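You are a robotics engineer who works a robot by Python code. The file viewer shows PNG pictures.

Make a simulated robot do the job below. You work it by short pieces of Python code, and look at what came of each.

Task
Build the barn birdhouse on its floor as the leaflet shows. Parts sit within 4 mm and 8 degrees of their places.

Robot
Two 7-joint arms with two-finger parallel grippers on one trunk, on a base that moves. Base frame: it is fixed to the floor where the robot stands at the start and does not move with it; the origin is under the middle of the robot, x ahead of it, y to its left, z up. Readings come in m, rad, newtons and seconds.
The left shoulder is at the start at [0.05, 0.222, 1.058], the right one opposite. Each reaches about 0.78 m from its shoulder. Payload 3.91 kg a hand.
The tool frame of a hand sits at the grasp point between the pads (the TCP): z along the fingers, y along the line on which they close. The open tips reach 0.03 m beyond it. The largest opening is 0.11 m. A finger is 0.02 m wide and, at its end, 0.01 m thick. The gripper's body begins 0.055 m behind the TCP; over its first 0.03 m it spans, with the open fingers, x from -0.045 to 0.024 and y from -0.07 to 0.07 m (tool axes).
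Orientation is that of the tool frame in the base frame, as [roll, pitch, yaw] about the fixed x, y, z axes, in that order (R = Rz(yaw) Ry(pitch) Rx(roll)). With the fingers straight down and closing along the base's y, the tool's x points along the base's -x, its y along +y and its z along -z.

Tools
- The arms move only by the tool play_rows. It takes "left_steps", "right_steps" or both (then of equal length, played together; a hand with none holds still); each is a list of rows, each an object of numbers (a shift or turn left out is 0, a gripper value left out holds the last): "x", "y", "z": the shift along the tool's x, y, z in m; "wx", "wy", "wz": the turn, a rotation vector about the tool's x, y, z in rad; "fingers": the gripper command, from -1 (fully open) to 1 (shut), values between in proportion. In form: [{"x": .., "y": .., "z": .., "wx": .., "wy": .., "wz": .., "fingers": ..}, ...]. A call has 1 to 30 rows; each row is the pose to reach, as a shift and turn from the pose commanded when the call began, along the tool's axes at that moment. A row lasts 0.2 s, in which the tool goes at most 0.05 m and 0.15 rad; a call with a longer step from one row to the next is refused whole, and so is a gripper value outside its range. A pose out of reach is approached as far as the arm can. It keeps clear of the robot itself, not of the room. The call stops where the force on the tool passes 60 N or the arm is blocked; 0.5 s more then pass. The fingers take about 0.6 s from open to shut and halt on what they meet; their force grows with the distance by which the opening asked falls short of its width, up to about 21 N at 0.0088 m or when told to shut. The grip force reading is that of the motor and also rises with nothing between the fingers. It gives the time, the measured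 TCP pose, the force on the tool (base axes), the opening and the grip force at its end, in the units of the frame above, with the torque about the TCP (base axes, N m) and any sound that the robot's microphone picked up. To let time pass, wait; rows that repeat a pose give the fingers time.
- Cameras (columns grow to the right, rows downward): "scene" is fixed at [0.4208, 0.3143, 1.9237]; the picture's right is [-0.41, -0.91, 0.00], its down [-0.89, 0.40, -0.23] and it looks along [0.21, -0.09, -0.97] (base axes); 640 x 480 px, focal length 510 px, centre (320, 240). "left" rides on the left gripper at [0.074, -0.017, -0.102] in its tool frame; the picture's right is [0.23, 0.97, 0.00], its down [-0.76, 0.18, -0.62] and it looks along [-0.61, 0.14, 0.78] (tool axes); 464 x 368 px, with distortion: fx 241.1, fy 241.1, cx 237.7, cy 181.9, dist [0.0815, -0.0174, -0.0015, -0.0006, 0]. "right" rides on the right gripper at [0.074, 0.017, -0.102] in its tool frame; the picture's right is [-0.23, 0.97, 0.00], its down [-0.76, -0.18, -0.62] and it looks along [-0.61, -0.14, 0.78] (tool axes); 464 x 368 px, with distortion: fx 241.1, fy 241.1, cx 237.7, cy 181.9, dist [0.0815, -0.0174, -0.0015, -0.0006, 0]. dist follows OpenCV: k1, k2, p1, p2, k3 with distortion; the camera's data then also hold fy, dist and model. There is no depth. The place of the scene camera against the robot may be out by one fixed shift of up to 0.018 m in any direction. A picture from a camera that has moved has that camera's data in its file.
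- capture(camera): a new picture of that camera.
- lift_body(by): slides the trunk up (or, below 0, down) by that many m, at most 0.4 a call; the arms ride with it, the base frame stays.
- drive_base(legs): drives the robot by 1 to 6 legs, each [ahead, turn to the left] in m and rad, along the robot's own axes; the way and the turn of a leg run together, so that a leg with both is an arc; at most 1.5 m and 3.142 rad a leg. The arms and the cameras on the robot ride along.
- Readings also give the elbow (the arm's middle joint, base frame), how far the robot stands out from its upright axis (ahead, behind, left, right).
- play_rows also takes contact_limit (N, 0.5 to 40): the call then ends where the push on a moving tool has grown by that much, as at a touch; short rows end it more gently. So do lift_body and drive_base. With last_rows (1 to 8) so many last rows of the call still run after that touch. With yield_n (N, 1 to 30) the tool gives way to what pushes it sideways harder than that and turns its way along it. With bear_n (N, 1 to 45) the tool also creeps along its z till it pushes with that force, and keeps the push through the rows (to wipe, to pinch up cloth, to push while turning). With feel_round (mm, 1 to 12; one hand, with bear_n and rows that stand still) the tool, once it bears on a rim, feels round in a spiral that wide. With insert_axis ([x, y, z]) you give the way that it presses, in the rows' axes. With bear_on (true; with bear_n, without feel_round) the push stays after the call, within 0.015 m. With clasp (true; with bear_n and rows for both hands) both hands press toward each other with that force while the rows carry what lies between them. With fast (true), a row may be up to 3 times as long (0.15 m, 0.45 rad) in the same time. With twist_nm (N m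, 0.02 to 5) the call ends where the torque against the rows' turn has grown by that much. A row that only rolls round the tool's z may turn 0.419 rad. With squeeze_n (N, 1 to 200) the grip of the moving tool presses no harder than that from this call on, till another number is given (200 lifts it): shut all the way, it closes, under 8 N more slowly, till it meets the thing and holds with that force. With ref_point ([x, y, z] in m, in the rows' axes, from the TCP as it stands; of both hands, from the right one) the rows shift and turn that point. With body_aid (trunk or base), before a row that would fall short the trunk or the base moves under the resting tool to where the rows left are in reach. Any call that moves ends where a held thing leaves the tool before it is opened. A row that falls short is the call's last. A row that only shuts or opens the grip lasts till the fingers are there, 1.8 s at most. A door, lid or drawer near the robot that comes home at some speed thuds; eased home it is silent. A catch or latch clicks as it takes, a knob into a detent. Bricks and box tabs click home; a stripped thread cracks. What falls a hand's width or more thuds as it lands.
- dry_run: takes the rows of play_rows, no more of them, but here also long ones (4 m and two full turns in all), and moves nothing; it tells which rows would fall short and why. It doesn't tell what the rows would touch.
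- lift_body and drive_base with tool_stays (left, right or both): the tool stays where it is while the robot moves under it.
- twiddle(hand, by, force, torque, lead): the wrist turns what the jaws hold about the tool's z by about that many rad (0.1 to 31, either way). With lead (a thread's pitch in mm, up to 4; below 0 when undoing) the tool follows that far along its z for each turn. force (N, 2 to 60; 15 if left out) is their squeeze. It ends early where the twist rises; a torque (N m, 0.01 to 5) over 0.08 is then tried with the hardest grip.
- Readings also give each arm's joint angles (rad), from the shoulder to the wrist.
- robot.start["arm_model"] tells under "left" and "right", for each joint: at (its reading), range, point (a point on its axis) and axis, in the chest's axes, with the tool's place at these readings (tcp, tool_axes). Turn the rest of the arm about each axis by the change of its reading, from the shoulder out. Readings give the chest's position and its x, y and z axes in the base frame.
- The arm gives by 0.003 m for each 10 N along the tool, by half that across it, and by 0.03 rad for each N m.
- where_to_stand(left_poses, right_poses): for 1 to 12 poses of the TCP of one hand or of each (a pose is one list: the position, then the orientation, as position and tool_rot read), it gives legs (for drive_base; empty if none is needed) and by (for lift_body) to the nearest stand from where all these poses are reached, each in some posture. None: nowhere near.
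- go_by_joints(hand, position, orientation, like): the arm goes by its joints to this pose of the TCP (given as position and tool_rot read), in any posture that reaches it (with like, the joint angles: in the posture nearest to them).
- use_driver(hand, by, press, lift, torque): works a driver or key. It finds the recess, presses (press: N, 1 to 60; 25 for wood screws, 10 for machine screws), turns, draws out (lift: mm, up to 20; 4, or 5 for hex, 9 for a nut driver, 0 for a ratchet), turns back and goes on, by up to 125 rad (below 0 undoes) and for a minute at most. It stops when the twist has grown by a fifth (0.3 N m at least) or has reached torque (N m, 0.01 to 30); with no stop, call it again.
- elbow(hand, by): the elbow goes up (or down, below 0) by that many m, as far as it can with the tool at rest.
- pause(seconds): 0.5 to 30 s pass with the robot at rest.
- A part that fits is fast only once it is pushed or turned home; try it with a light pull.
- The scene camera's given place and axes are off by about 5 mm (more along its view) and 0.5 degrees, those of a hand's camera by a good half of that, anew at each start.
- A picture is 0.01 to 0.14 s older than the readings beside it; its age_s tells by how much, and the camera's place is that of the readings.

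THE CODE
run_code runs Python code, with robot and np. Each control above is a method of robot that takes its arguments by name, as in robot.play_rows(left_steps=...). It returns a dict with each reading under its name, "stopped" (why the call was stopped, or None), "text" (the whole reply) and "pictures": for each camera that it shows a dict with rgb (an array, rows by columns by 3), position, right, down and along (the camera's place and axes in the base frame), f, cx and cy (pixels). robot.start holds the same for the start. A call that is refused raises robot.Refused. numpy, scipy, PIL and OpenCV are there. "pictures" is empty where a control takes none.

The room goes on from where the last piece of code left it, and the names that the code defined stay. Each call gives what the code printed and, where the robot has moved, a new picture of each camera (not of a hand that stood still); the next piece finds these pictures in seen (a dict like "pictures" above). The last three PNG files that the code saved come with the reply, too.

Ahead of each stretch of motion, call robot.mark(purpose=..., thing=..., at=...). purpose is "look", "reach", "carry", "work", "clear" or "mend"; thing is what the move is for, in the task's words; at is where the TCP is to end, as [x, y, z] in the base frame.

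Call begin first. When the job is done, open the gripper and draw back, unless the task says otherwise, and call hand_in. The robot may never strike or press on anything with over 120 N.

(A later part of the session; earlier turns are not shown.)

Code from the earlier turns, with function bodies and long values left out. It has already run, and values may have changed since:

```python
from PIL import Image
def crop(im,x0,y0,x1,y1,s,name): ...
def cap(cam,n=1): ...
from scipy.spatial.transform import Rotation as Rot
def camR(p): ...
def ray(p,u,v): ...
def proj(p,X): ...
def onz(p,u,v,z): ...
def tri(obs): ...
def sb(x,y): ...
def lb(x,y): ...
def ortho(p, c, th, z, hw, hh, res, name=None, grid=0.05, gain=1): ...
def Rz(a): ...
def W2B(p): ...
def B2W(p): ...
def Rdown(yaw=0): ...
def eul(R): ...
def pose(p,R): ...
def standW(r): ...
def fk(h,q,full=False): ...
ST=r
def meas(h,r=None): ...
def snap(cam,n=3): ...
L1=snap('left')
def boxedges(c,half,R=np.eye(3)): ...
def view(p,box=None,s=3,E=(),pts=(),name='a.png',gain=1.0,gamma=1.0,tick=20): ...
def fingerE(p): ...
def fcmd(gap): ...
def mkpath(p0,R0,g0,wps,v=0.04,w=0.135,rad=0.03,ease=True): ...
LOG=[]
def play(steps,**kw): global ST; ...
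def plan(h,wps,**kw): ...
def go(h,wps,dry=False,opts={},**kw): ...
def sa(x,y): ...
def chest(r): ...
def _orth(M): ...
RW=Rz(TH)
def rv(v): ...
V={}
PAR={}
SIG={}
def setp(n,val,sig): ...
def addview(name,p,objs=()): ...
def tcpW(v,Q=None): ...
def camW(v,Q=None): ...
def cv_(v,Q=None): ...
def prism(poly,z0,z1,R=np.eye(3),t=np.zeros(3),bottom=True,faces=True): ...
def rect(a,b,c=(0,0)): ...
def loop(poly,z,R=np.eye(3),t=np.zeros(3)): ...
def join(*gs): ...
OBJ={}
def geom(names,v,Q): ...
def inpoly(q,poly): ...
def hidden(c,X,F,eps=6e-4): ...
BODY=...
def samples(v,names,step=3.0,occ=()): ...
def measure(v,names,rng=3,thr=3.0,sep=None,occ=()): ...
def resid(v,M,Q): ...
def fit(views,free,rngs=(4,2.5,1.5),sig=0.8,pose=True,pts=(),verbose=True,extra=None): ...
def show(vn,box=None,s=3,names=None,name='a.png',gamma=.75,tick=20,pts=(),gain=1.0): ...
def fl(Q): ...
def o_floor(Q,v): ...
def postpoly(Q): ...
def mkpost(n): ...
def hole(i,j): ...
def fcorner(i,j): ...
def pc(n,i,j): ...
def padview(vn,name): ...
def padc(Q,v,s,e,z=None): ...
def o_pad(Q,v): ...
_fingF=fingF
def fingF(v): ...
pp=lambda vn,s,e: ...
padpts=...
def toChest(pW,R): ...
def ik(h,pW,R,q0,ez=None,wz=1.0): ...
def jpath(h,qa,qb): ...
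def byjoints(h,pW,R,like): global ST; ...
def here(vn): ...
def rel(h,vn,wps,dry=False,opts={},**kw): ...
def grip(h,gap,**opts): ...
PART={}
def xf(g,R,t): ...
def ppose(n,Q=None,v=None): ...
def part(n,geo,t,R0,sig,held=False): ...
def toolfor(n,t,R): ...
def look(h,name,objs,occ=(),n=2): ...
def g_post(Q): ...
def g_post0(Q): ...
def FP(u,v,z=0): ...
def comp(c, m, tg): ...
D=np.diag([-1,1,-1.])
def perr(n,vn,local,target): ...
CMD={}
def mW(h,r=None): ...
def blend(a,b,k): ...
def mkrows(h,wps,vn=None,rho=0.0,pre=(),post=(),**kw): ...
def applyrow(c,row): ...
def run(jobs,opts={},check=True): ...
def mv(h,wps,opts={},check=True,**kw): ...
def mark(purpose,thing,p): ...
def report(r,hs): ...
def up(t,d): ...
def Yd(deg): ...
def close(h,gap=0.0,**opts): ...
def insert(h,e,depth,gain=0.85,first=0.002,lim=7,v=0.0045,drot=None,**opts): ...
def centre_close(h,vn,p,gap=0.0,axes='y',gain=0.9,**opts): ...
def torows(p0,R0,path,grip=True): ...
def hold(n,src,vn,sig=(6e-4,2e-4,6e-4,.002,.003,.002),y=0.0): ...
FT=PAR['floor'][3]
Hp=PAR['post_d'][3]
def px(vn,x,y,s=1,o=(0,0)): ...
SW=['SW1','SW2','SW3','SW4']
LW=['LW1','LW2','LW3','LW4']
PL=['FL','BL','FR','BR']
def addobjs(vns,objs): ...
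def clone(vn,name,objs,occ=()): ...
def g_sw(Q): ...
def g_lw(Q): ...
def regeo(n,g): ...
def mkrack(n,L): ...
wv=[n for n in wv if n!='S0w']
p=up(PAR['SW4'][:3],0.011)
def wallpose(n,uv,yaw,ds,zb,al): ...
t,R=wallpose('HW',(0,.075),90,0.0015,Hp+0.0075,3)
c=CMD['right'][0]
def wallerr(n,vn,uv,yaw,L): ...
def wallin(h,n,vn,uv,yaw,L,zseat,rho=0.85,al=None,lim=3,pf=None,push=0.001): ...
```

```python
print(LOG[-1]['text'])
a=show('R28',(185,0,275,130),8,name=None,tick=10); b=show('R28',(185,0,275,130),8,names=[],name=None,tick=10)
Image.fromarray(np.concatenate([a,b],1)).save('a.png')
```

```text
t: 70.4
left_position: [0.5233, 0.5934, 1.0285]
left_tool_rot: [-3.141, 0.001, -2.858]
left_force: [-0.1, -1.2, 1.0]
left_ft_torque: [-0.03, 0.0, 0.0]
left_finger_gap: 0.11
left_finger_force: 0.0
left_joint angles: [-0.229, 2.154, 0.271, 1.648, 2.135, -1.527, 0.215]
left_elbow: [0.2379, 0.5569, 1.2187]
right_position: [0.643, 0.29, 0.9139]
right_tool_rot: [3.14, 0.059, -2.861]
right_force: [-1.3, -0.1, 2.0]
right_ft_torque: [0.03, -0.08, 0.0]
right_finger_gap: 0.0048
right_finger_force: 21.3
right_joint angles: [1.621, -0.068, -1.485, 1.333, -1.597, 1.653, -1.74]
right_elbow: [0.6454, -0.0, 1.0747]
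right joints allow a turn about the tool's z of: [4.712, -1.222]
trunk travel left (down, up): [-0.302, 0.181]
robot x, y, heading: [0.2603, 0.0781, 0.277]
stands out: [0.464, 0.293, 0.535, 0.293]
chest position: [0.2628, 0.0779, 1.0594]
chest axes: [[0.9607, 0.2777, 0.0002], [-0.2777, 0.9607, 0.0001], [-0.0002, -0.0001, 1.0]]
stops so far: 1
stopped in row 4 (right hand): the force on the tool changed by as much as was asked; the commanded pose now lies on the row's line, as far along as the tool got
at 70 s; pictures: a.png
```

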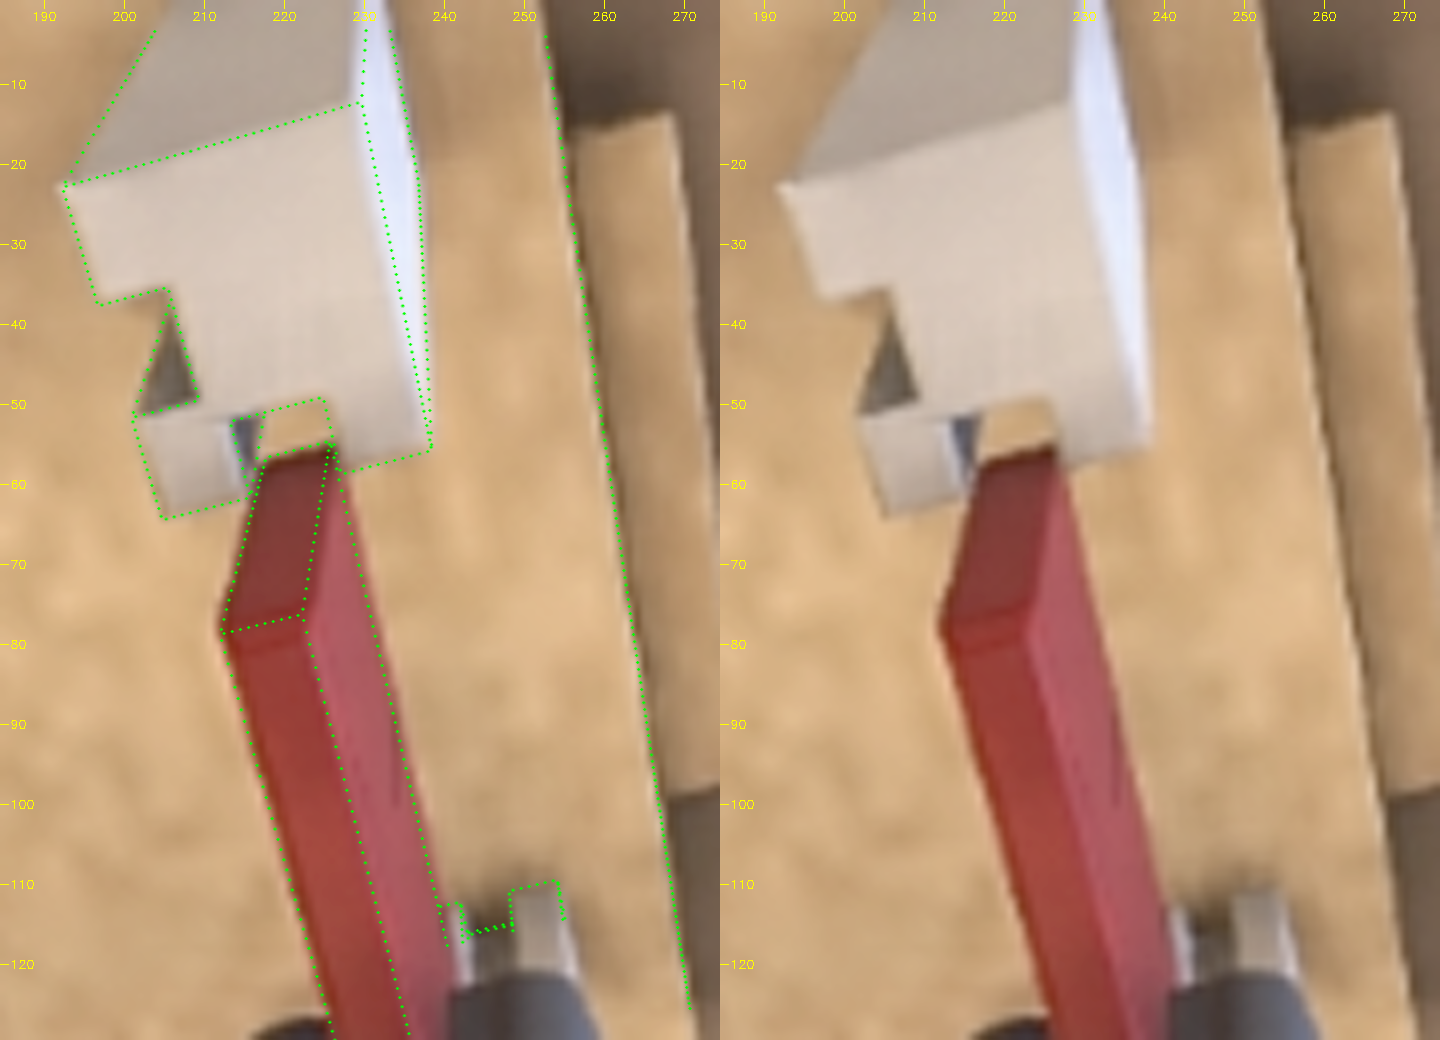

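```python
def wallin2(h,n,vn,uv,yaw,L,zseat,z0,al,rho=0.9,lim=3.5,pf=None,push=0.001):
    pf=pf or wallpose; W_=lambda ds,zb,a:pf(n,uv,yaw,ds,zb,a)
    wps=[W_(-push,z0,al),W_(-push,z0-.006,al),W_(0,z0-.014,0)]; v=[.002,.003,.004]
    if zseat<Hp-0.025: wps+=[W_(0,zseat+.006,0)]; v+=[.012]
    wps+=[W_(0,zseat-.004,0)]; v+=[.003]
    return mv(h,wps,vn=vn,rho=rho,rad=0.0,v=v,ease=False,opts=dict(contact_limit=lim))
wallin2('right','HW','R28',(0,.075),90,.0445,0.0,Hp+0.0015,3.2)
look('right','R29',['floor','HW']+PL); fit(['R29'],[],rngs=(3,1.5)); wallerr('HW','R29',(0,.075),90,.0445);
show('R29',(100,0,360,230),4);
```

```text
right t 72.7 W [-12.7  84.3 899.1] yaw 0.2 F [0.3 0.1 0.1] gap 0.0053 20.9 q [ 1.59 -0.08 -1.5   1.3  -1.58  1.65 -1.77]
  !! ["stopped in row 7 (right hand): the force on the tool changed by as much as was asked; the commanded pose now lies on the row's line, as far along as the tool got"]
   err [-0.3  1.  -0.2] [ 2.4 -8.4 -5.4] rows 16
{'R29': (802, 0.16)}
  v_R29 [-0.7 -0.6  0.4  0.1 -0.3  0.9] +- [0.1 0.1 0.1 0.6 0.5 0.3]
corner err (across, toward near, up) near [  0.4   0.5 -14.2] far [  0.8   0.5 -13.6]
at 73 s; pictures: scene, right, a.png
```

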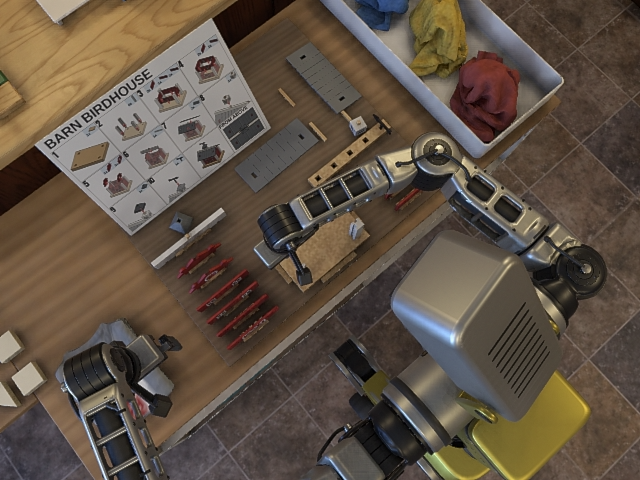

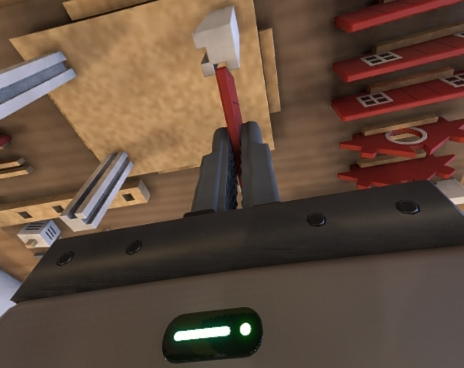

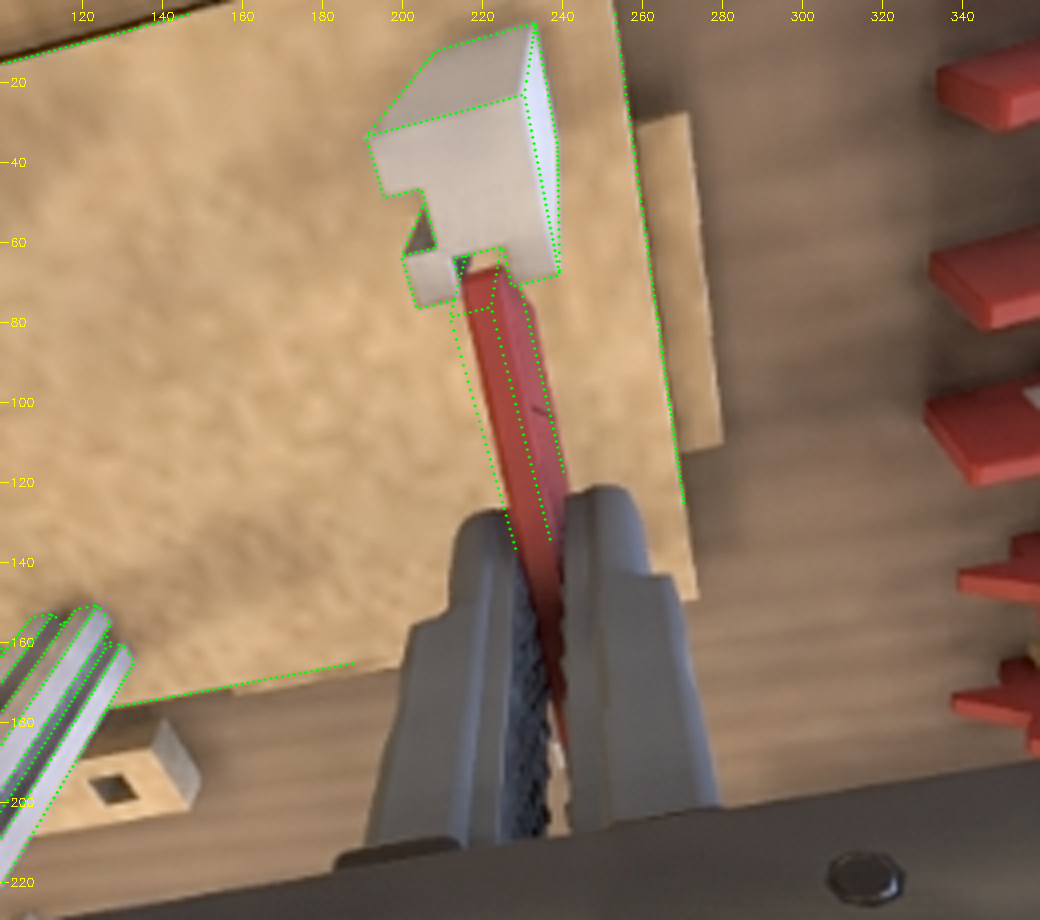

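```python
hw0=PAR['HW'].copy()
part('HWb',g_sw,hw0[:3]+[0,0,-0.002],rv([0,-0.25,0])@PART['HW']['R0'],[.005,.0003,.005,.005,.2,.005],True)
V['R29']['objs']=['floor','HWb']+PL
wc=lambda n,sx,sy,z:(lambda Q:(lambda R,t:t+R@np.array([sx*Q['wall_d'][0],sy*Q['wall_d'][1],z]))(*ppose(n,Q,V['R29'])))
print(PART['HW']['R0'].round(2))
a=show('R29',(200,50,270,200),7,name=None,tick=10); b=show('R29',(200,50,270,200),7,names=[],name=None,tick=10,gamma=0.6)
Image.fromarray(np.concatenate([a,b],1)).save('a.png')
```

```text
[[ 0.  1. -0.]
 [ 1.  0.  0.]
 [ 0. -0. -1.]]
at 73 s; pictures: a.png
```

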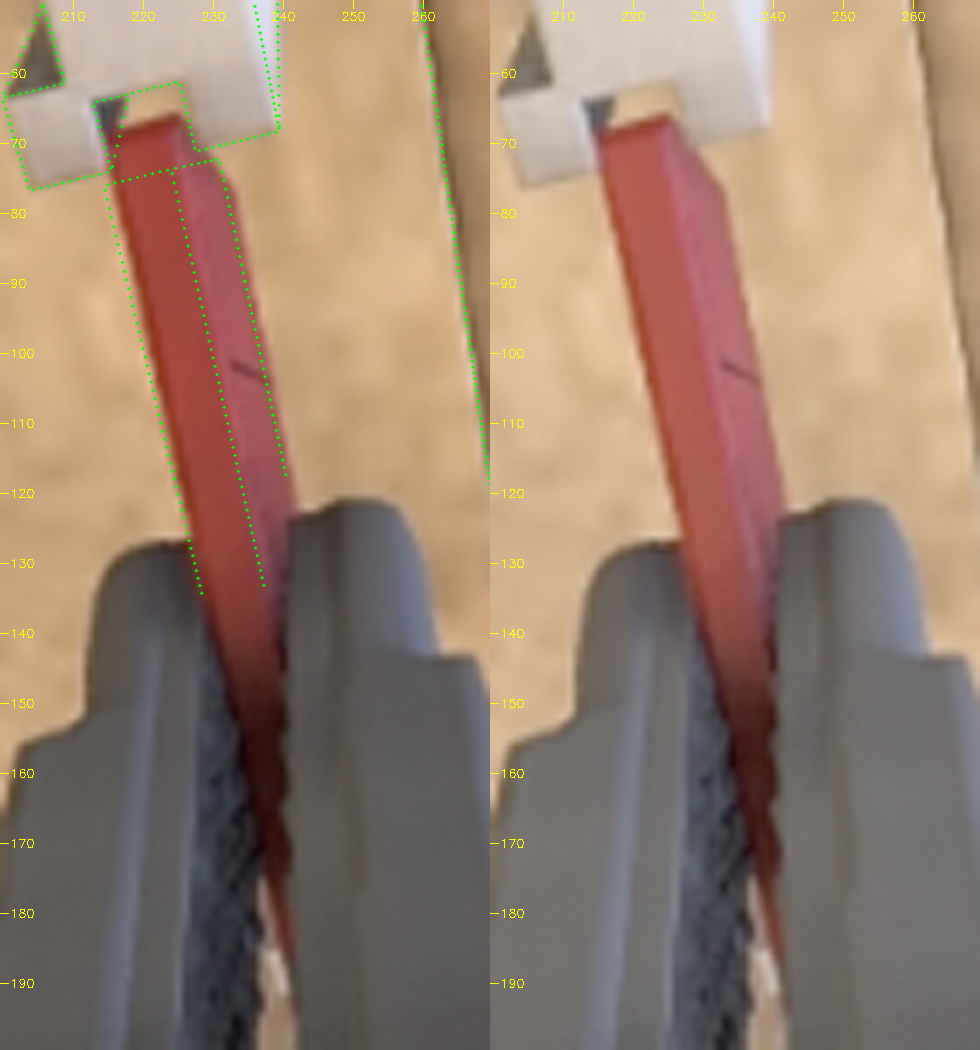

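```python
Hw=PAR['wall_d'][3]
wp_=[('R29',wc('HWb',-1,1,0),215.8,68.4,.4),('R29',wc('HWb',1,1,0),225.2,66.1,.4),('R29',wc('HWb',1,1,-Hw),233.2,76.8,.4)]
fit(['R29'],['HWb'],rngs=(0,0),pts=wp_,pose=False,verbose=False)
fit(['R29'],['HWb'],rngs=(1.5,1.5),pts=wp_)
def corners(n,vn,uv,L):
    R_,t_=ppose(n,PAR,V[vn]); Hw=PAR['wall_d'][3]
    for nm,l in dict(nearTop=(0,L,0),nearBot=(0,L,-Hw),farTop=(0,-L,0),farBot=(0,-L,-Hw)).items(): print(nm,((t_+R_@np.array(l)-FP(*uv,Hp))*1000).round(1))
corners('HWb','R29',(0,.075),.0445); print('tcp',(here('R29')[0]-FP(0,.075,Hp))*1000)
a=show('R29',(200,50,270,200),6,tick=10)
```

```text
{'R29': (806, 0.15)}
  HWb [   0.6    0.    15.2    4.3 -155.4   -0.1] +- [0.4 0.2 2.  2.7 6.4 3.8]
  v_R29 [-0.7 -0.6  0.4 -0.1 -0.3  0.9] +- [0.1 0.1 0.1 0.6 0.5 0.3]
nearTop [-43.9   0.4   4.9]
nearBot [-27.4   0.3 -32.9]
farTop [37.7  1.  40.5]
farBot [54.2  0.9  2.7]
tcp [-2.5877  0.7577 37.9106]
at 73 s; pictures: a.png
```

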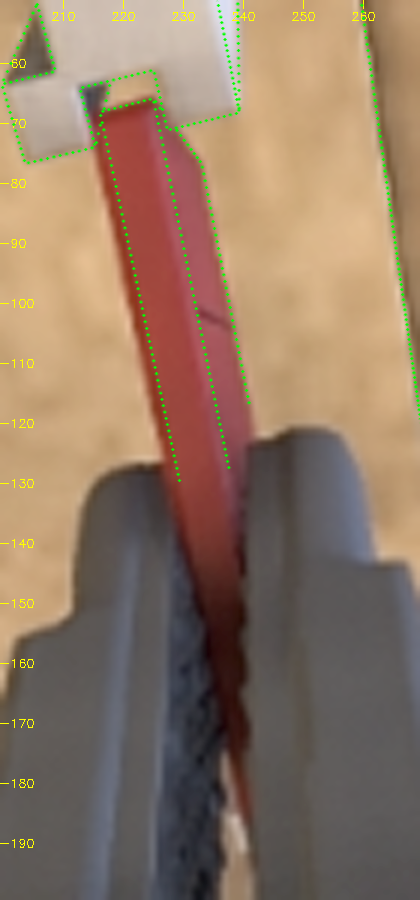

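```python
cs=[show(n,(203,45,248,135),7,names=[],name=None,tick=10,gamma=0.6) for n in ['R25','R26','R27','R28']]
Image.fromarray(np.concatenate(cs,1)).save('a.png')
show('R25',(0,70,180,235),7,name='b.png',gamma=.55,tick=10);
for n in ['R26','R27','R28','R29']: print(n,here(n)[0]*1000,Rot.from_matrix(here(n)[1]@D).as_rotvec(), LOG[-1]['t'])
```

```text
R26 [  32.0542 -224.2055  799.8082] [ 0.0005 -0.0059 -1.571 ] 72.7
R27 [-13.8056  84.0491 922.4507] [ 0.0007 -0.0558 -0.0027] 72.7
R28 [-12.0609  83.6853 913.7726] [ 0.0005 -0.0564 -0.0036] 72.7
R29 [-12.613   84.391  899.0083] [-0.0019 -0.0075  0.0053] 72.7
at 73 s; pictures: a.png, b.png
```

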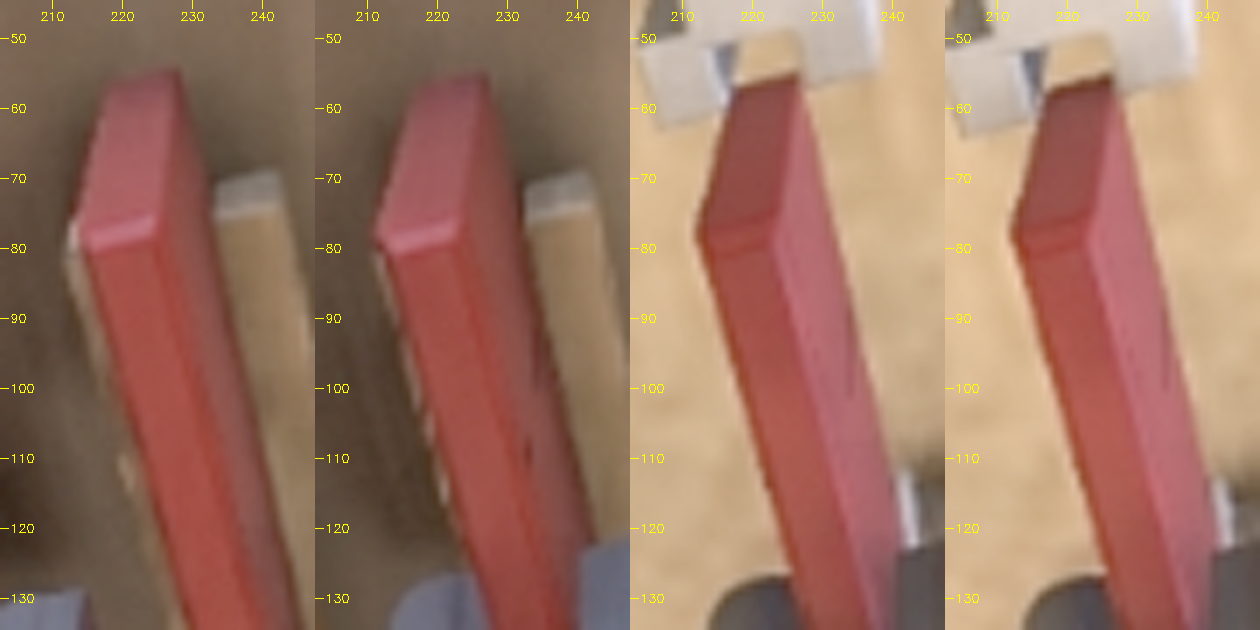

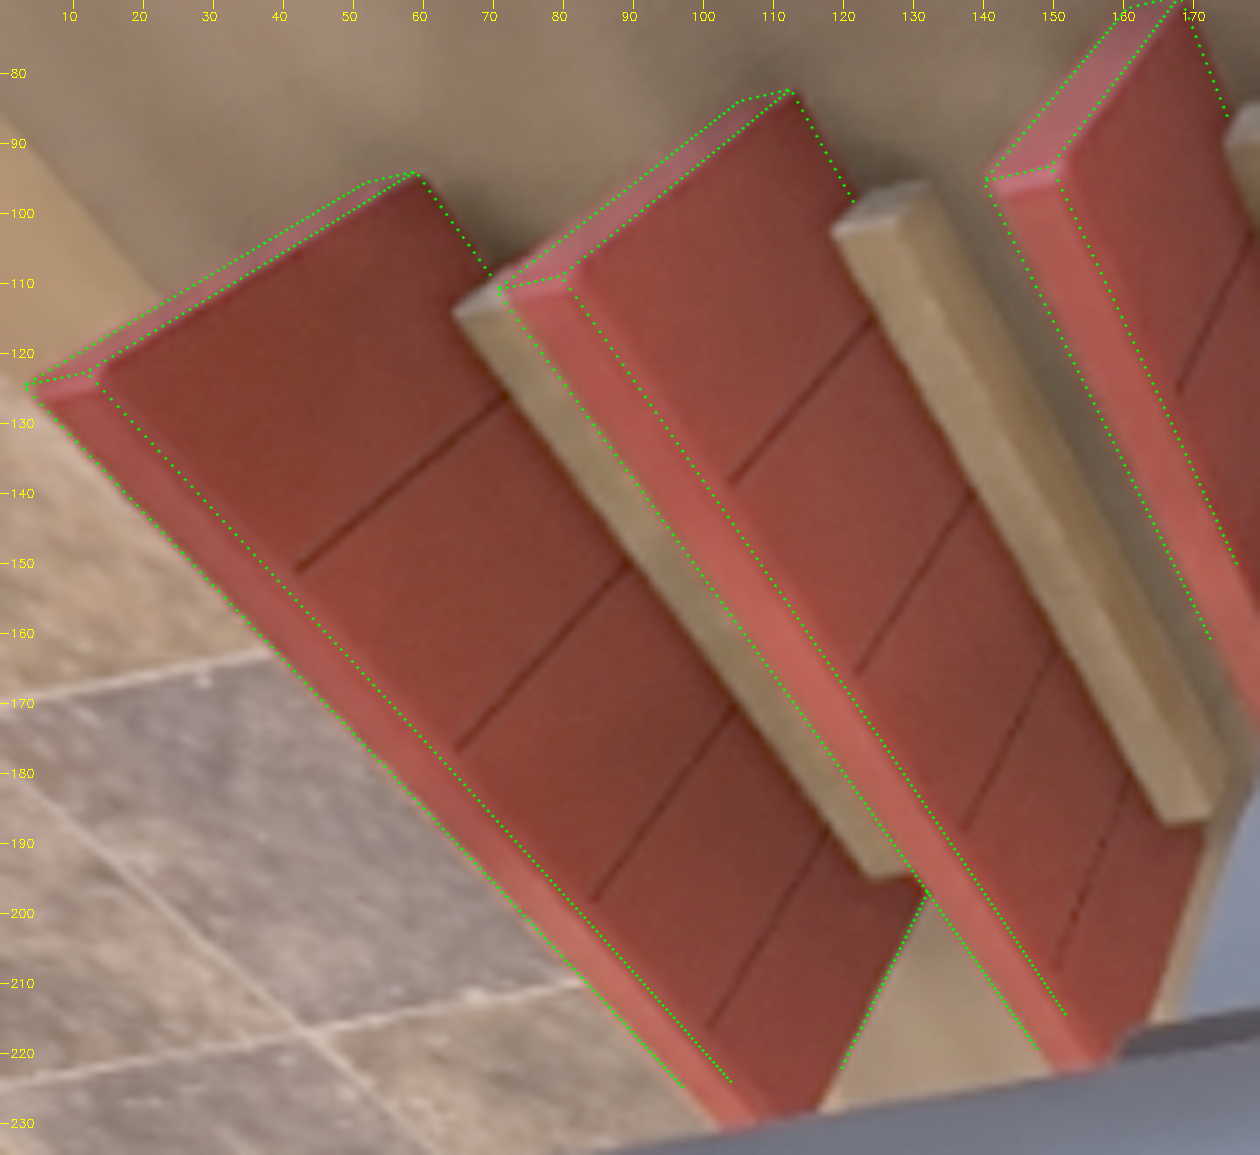

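```python
setp('wall_d',[.0025,.0446,.0696,.0418],[.0001,.0003,.0003,.0005])
def wallA(n,uv,yaw,L,ua,za,al,H=None):
    """tool pose for held wall n: its near bottom corner ua toward the far end from its place, za over the post tops, near end low by al"""
    Rr=Rz(FT+np.radians(yaw)); Rw=Rr@rv([-np.radians(al),0,0]); H=H or PAR['wall_d'][3]
    A=FP(*uv,Hp+za)+Rr@np.array([0,L-ua,0])
    return toolfor(n,A+Rw@np.array([0,-L,H]),Rw)
PAR['HWb'][3]=0.0
LS=.0446
c=CMD['right']
w1=wallA('HWb',(0,.075),90,LS,0.012,0.008,8); w2=wallA('HWb',(0,.075),90,LS,0.002,0.005,6)
mark('mend','short wall',w2[0])
mv('right',[(up(c[0],0.008),RW@c[1]),w1,w2],rad=0.004,v=[0.006,0.012,0.005],w=0.08)
look('right','R30',['floor','HWb']+PL); fit(['R30'],[],rngs=(3,1.5)); corners('HWb','R30',(0,.075),LS)
show('R30',(130,30,330,230),5);
```

```text
right t 74.9 W [ -5.6  85.1 926.8] yaw 0.0 F [ 0.9 -0.8  0.1] gap 0.0053 20.8 q [ 1.62 -0.18 -1.47  0.94 -1.31  1.8  -1.98]
   err [2.  1.4 0.1] [ 0.6 -1.  -0.6] rows 8
{'R30': (559, 0.13)}
  v_R30 [-0.5 -0.5  0.2 -0.1  0.1 -1.3] +- [0.1 0.1 0.1 0.7 0.6 0.5]
nearTop [-45.4   0.5  46.2]
nearBot [-41.    0.5   4.6]
farTop [43.3  0.5 55.6]
farBot [47.7  0.5 14.1]
at 75 s; pictures: scene, right, a.png
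```

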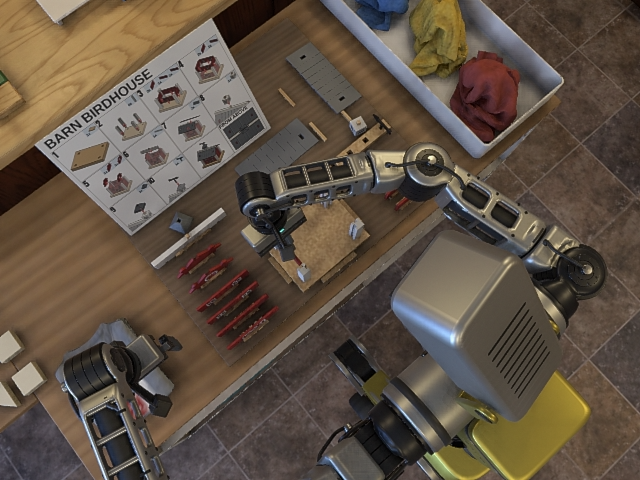

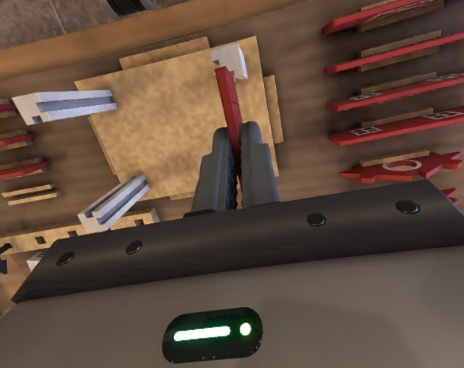

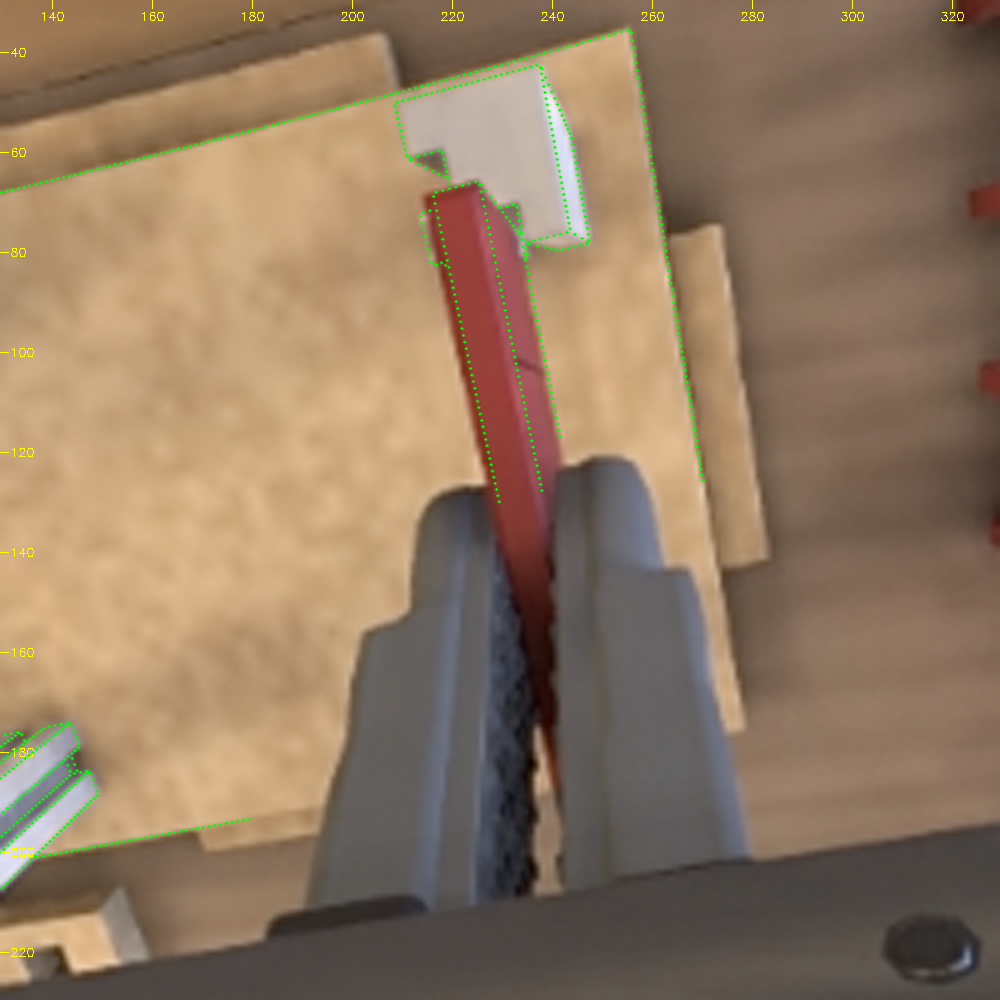

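```python
cs=[show(n,(205,55,250,135),9,names=[],name=None,tick=10,gamma=0.6) for n in ['R29','R30']]
SIG['HWb'][:]=[.005,.0005,.005,.01,.2,.01]
fit(['R30'],['HWb'],rngs=(2,1.5,1.5)); corners('HWb','R30',(0,.075),LS)
cs.append(show('R30',(205,55,250,135),9,name=None,tick=10,gamma=0.6))
Image.fromarray(np.concatenate(cs,1)).save('a.png')
S2=snap('scene'); addview('S2',S2,['FL','BL','floor'])
hw=ppose('HWb',PAR,V['R30']); part('tmpw',g_sw,hw[1],hw[0],[.005]*3+[.1]*3); V['S2']['objs']=['tmpw','FL']
show('S2',(255,215,325,295),10,name='b.png',tick=10);
```

```text
{'R30': (593, 0.12)}
  HWb [  0.9  -0.5  12.  -11.6 -87.9  -1. ] +- [ 0.5  0.3  2.   3.5 13.   4.6]
  v_R30 [-0.5 -0.4  0.2 -0.3  0.2 -1.5] +- [0.1 0.1 0.1 0.7 0.6 0.5]
nearTop [-45.    0.1  52.4]
nearBot [-43.3   0.6  10.7]
farTop [44.2 -0.2 55.9]
farBot [45.8  0.3 14.1]
at 75 s; pictures: a.png, b.png
```

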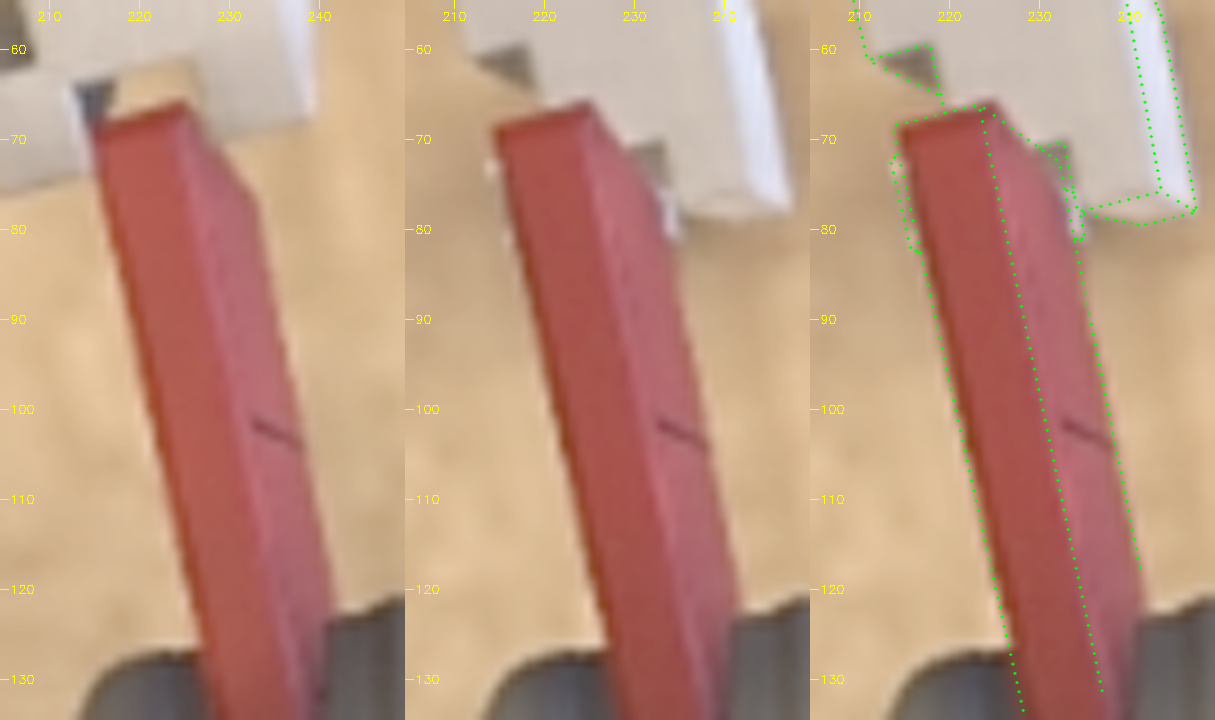

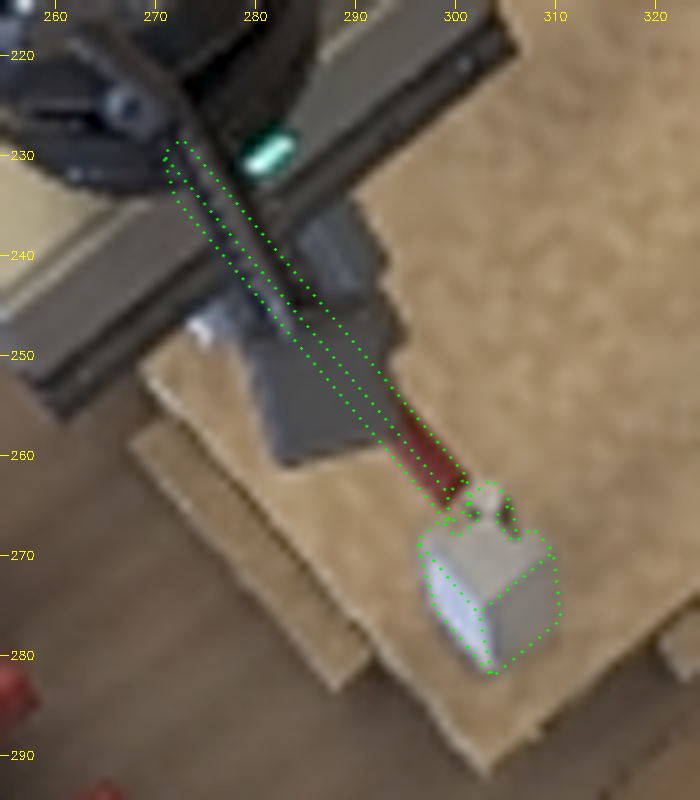

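```python
qa=np.array(ST['left_joint angles'])
for tgt,yw in [((-0.05,0.35,1.0),-60),((-0.06,0.32,0.99),-75),((-0.05,0.31,1.0),-90)]:
    q,e,el=ik('left',tgt,Yd(yw),np.array([1.8,1.1,-1.5+3.14*0,1.8,1.5,-1.8,-0.7]),0.04)
    q2,e2,el2=ik('left',tgt,Yd(yw),np.array([1.8,1.1,1.5,1.8,1.5,-1.8,-0.7]),0.04)
    for q_,e_,el_ in((q,e,el),(q2,e2,el2)): print(tgt,q_.round(2),round(e_,4),el_.round(2),jpath('left',qa,q_))
    v=dict(V['L0']); v['name']='tmp'; v['P0']=np.array(tgt); v['R0']=RW.T@Yd(yw); setp('v_tmp',np.zeros(6),1); v['gap']=0.11
    print('   wall in picture',proj(cv_(v),[FP(-.044,.075,.14),FP(.044,.075,.14),FP(-.044,.075,.1),FP(.044,.075,.1)]).round().tolist())
```

```text
(-0.05, 0.35, 1.0) [ 1.97  1.28 -1.6   1.84  1.78 -1.88 -0.45] 0.0 [0.15 0.5  0.04] dev 0.103 minz 0.954 tilt 16 elbowz 1.061 ymax 0.49
(-0.05, 0.35, 1.0) [-1.15  1.86  1.52  1.84  1.79 -1.87 -0.45] 0.0 [0.15 0.5  0.04] dev 0.015 minz 0.998 tilt 3 elbowz 1.101 ymax 0.42
   wall in picture [[91.0, 250.0], [152.0, 276.0], [105.0, 226.0], [160.0, 252.0]]
(-0.06, 0.32, 0.99) [ 1.95  1.26 -1.6   1.94  1.8  -1.84 -0.59] 0.0 [0.15 0.5  0.04] dev 0.099 minz 0.950 tilt 17 elbowz 1.060 ymax 0.48
(-0.06, 0.32, 0.99) [ 1.94  1.26 -1.59  1.94  1.8  -1.84 -0.59] 0.0 [0.15 0.5  0.04] dev 0.099 minz 0.950 tilt 17 elbowz 1.060 ymax 0.48
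   wall in picture [[155.0, 266.0], [216.0, 282.0], [163.0, 240.0], [218.0, 257.0]]
(-0.05, 0.31, 1.0) [ 1.88  1.2  -1.5   1.9   1.8  -1.87 -0.83] 0.0 [0.17 0.49 0.04] dev 0.094 minz 0.954 tilt 17 elbowz 1.057 ymax 0.48
(-0.05, 0.31, 1.0) [ 1.88  1.2  -1.5   1.9   1.8  -1.88 -0.83] 0.0 [0.17 0.49 0.04] dev 0.094 minz 0.954 tilt 17 elbowz 1.057 ymax 0.47
   wall in picture [[196.0, 262.0], [258.0, 271.0], [200.0, 238.0], [256.0, 247.0]]
at 75 s; pictures: none, as the robot has not moved
```

```python
def vis(h,tgt,R,X,gap=0.11):
    v=dict(V['L0' if h=='left' else 'R2']); v['name']='tmp'; v['P0']=np.array(tgt); v['R0']=RW.T@R; setp('v_tmp',np.zeros(6),1); v['gap']=gap
    cam=cv_(v); X=np.array(X); q=proj(cam,X); bad=inpoly(q,BODY[h])|hidden(cam['position'],X,_fingF(v))|(q[:,0]<0)|(q[:,0]>463)|(q[:,1]<0)
    return [(int(a),int(b),'X' if c else '') for (a,b),c in zip(q,bad)]
Xw=[FP(-.044,.075,.14),FP(.044,.075,.14),FP(-.044,.075,.1),FP(.044,.075,.1)]
for tgt in [(-0.02,0.28,1.0),(0.0,0.28,1.02),(0.0,0.27,1.04),(-0.03,0.27,1.03)]:
    for yw in (0,-15,-30,-45):
        print(tgt,yw,vis('left',tgt,Yd(yw),Xw))
```

```text
(-0.02, 0.28, 1.0) 0 [(-91, -40, 'X'), (-24, 108, 'X'), (-32, -37, 'X'), (13, 91, '')]
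(-0.02, 0.28, 1.0) -15 [(-51, 57, 'X'), (26, 164, 'X'), (-5, 46, 'X'), (52, 143, 'X')]
(-0.02, 0.28, 1.0) -30 [(-2, 128, 'X'), (74, 202, 'X'), (30, 109, ''), (92, 179, 'X')]
(-0.02, 0.28, 1.0) -45 [(45, 176, 'X'), (118, 227, 'X'), (68, 154, 'X'), (131, 204, 'X')]
(0.0, 0.28, 1.02) 0 [(-75, -83, 'X'), (-13, 74, 'X'), (-20, -73, 'X'), (21, 62, '')]
(0.0, 0.28, 1.02) -15 [(-47, 19, 'X'), (28, 134, ''), (-3, 14, 'X'), (54, 117, '')]
(0.0, 0.28, 1.02) -30 [(-6, 96, 'X'), (71, 176, 'X'), (26, 82, ''), (89, 156, 'X')]
(0.0, 0.28, 1.02) -45 [(38, 150, 'X'), (112, 205, 'X'), (61, 132, 'X'), (125, 184, '')]
(0.0, 0.27, 1.04) 0 [(-27, -72, 'X'), (18, 71, ''), (15, -63, 'X'), (47, 61, '')]
(0.0, 0.27, 1.04) -15 [(-10, 16, 'X'), (52, 125, 'X'), (25, 12, ''), (74, 109, 'X')]
(0.0, 0.27, 1.04) -30 [(20, 85, ''), (88, 164, 'X'), (48, 73, ''), (104, 146, 'X')]
(0.0, 0.27, 1.04) -45 [(56, 136, 'X'), (124, 191, ''), (77, 120, 'X'), (135, 172, '')]
(-0.03, 0.27, 1.03) 0 [(-20, -13, 'X'), (22, 109, ''), (19, -13, 'X'), (49, 94, '')]
(-0.03, 0.27, 1.03) -15 [(6, 63, ''), (62, 156, 'X'), (38, 53, ''), (81, 138, 'X')]
(-0.03, 0.27, 1.03) -30 [(41, 120, ''), (101, 189, 'X'), (65, 105, ''), (115, 169, 'X')]
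(-0.03, 0.27, 1.03) -45 [(78, 162, 'X'), (140, 211, 'X'), (95, 144, 'X'), (149, 191, '')]
at 75 s; pictures: none, as the robot has not moved
```

```python
tgt=(-0.045,0.265,1.04); R=Yd(-15); print(vis('left',tgt,R,Xw+[FP(0,.075,.1),FP(0,.075,.14)]))
q,e,el=ik('left',tgt,R,np.array([1.9,1.1,-1.6,1.8,1.8,-1.8,0.2]),0.09); print(q,e,jpath('left',qa,q))
mark('reach','door wall',tgt)
byjoints('left',tgt,R,q); CMD['left']=(np.array(tgt),RW.T@R)
look('left','L3',['floor']+PL+LW,occ=['r'+k for k in LW],n=4)
hw=ppose('HWb',PAR,V['R30']); part('tmpw',g_sw,hw[1],hw[0],[.005,.0005,.01,.005,.1,.005]); V['L3']['objs']+=['tmpw']
show('L3',(0,0,400,220),3.5,gamma=.6);
```

```text
[(32, 79, ''), (78, 162, 'X'), (58, 68, ''), (95, 145, 'X'), (78, 110, 'X'), (58, 126, 'X')]
[ 2.1642  1.048  -1.7316  1.8517  1.9567 -1.8283  0.5721] 1.941331209482052e-08 dev 0.083 minz 0.962 tilt 25 elbowz 1.055 ymax 0.47
left t 79.9 W [ -44.4  265.1 1040.9] yaw -15.0 F [ 0.2 -1.1 -0.2] gap 0.11 0.0 q [ 2.1   1.05 -1.65  1.86  1.94 -1.86  0.58]
at 80 s; pictures: scene, left, a.png
```

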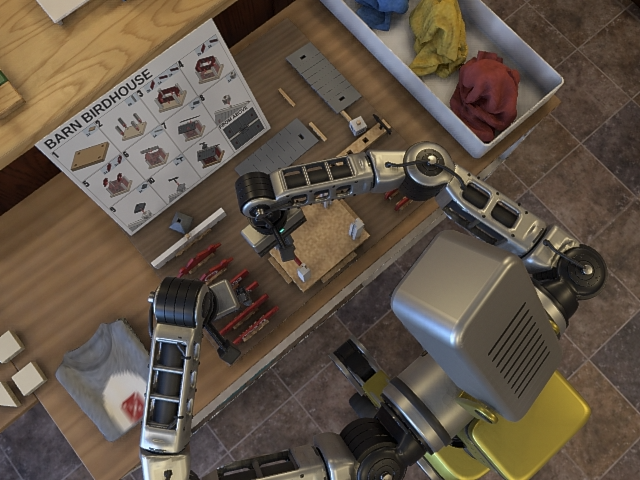

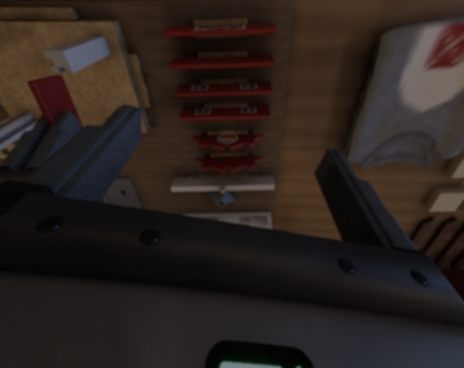

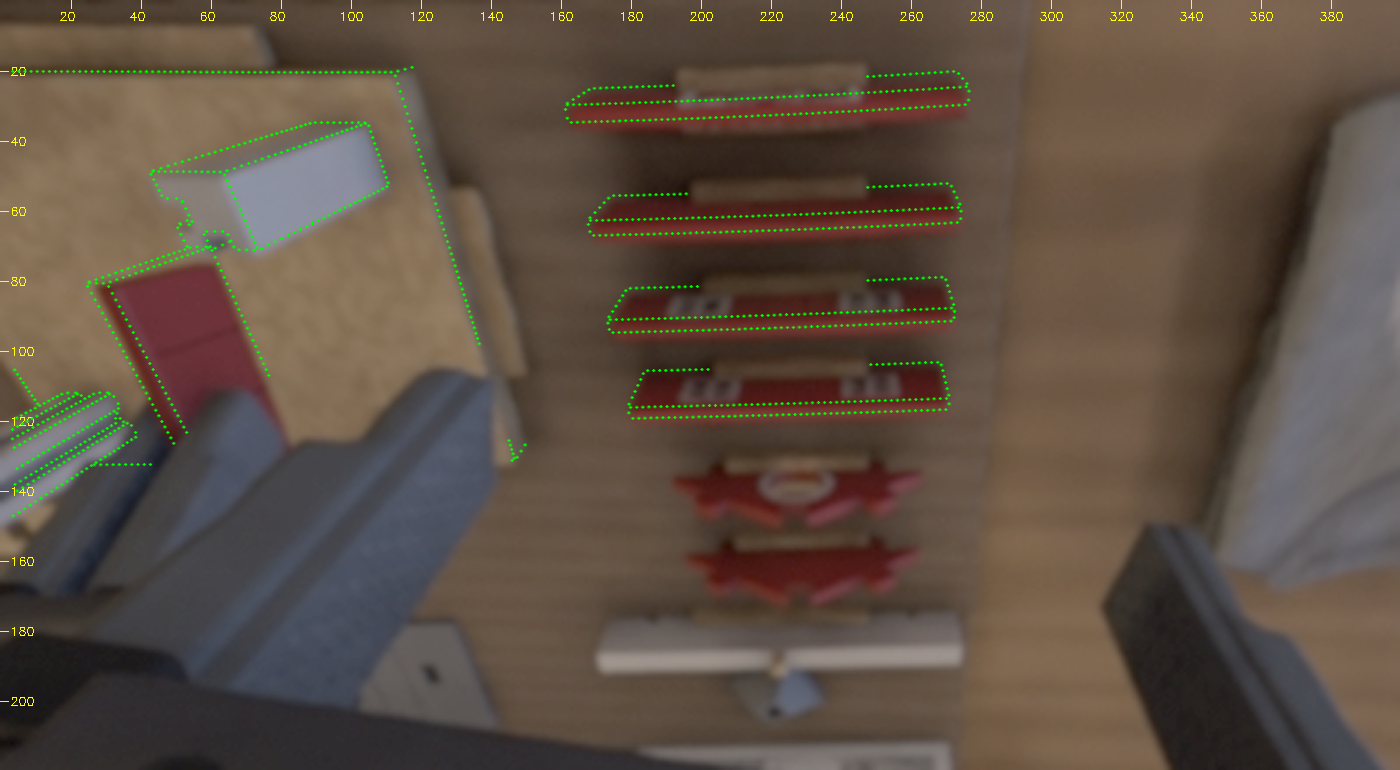

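```python
V['L3']['objs']=['floor']+PL+LW; V['L3']['occ']=['r'+k for k in LW]+['tmpw']
V['L3']['mask']=[[[0,150],[45,112],[70,108],[85,125],[60,200],[0,200]]]
for n in LW: SIG[n][3:]=[.002,.01,.005]
V['L0']['objs']=['floor']+LW; V['L0']['occ']=['r'+k for k in LW]
addview('L1',L1,LW)['occ']=['r'+k for k in LW]
clone('R27','R27w',LW,['r'+k for k in LW]+['HW']); clone('R30','R30w',LW,['r'+k for k in LW])
fit(['L0p','L0','L1','R7w','R9w','R27w','R30w','L3'],['m_left']+LW,rngs=(3,2,1.5),pts=padpts[4:])
V['L3']['objs']+=['tmpw']; V['L3']['occ']=['r'+k for k in LW]
clone('R30','R30b',['tmpw'])
tw=lambda sx,sy,z:(lambda Q:(lambda R,t:t+R@np.array([sx*Q['wall_d'][0],sy*Q['wall_d'][1],z]))(*ppose('tmpw',Q)))
fit(['L3','R30b'],['tmpw'],rngs=(0,),pts=[('L3',tw(1,1,-Hw),61,74.5,.7),('L3',tw(1,1,0),32,82,.7),('R30b',tw(1,1,0),225.2,66.1,.4),('R30b',tw(1,1,-Hw),233.2,76.8,.4)],pose=False,verbose=False)
fit(['L3','R30b'],['tmpw'],rngs=(2,1.5,1.5),pose=False)
R_,t_=ppose('tmpw'); tt,RR=here('R30'); print('in hand',RR.T@(t_-tt)*1000,Rot.from_matrix(RR.T@R_@PART['HW']['R0'].T).as_rotvec())
PART['tmpw']['held']=False; corners('tmpw','R30',(0,.075),LS)
show('L3',(0,20,120,150),7,gamma=.55);
```

```text
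{'L0p': (122, 0.18), 'L0': (90, 0.22), 'L1': (296, 0.35), 'R7w': (679, 0.19), 'R9w': (496, 0.25), 'R27w': (393, 0.2), 'R30w': (511, 0.29), 'L3': (575, 0.25)}
  m_left [-1.9  2.2  2.   4.2 -3.1 -6.1] +- [0.1 0.2 0.2 1.1 1.1 0.8]
  LW1 [-75.2 244.2 788.1  -1.6   1.4   0.7] +- [0.1 0.2 0.4 1.9 1.9 1.4]
  LW2 [-39.  243.7 787.8   0.3   0.8   4.7] +- [0.2 0.1 0.3 1.8 2.2 1.3]
  LW3 [ -2.3 243.8 787.1  -0.2   0.5   0.9] +- [0.2 0.1 0.3 1.8 2.3 1.3]
  LW4 [ 33.9 244.1 787.1  -0.1  -3.   -0.7] +- [0.2 0.2 0.3 1.8 2.9 1.5]
  v_L3 [-1.2  0.9 -1.   1.2  0.4  0.4] +- [0.3 0.3 0.3 0.9 0.9 0.8]
{'L3': (610, 0.25), 'R30b': (80, 0.14)}
  tmpw [-10.7  83.5 916.1  -1.2 -49.4  -0.1] +- [ 0.1  0.1  0.4  2.2 12.3  3.5]
in hand [ 1.4102 -0.594  11.21  ] [-0.0106 -0.3873  0.0004]
nearTop [-45.1   0.   51.1]
nearBot [-41.4   0.5   9.5]
farTop [43.8 -0.2 58.9]
farBot [47.5  0.2 17.3]
at 80 s; pictures: a.png
```

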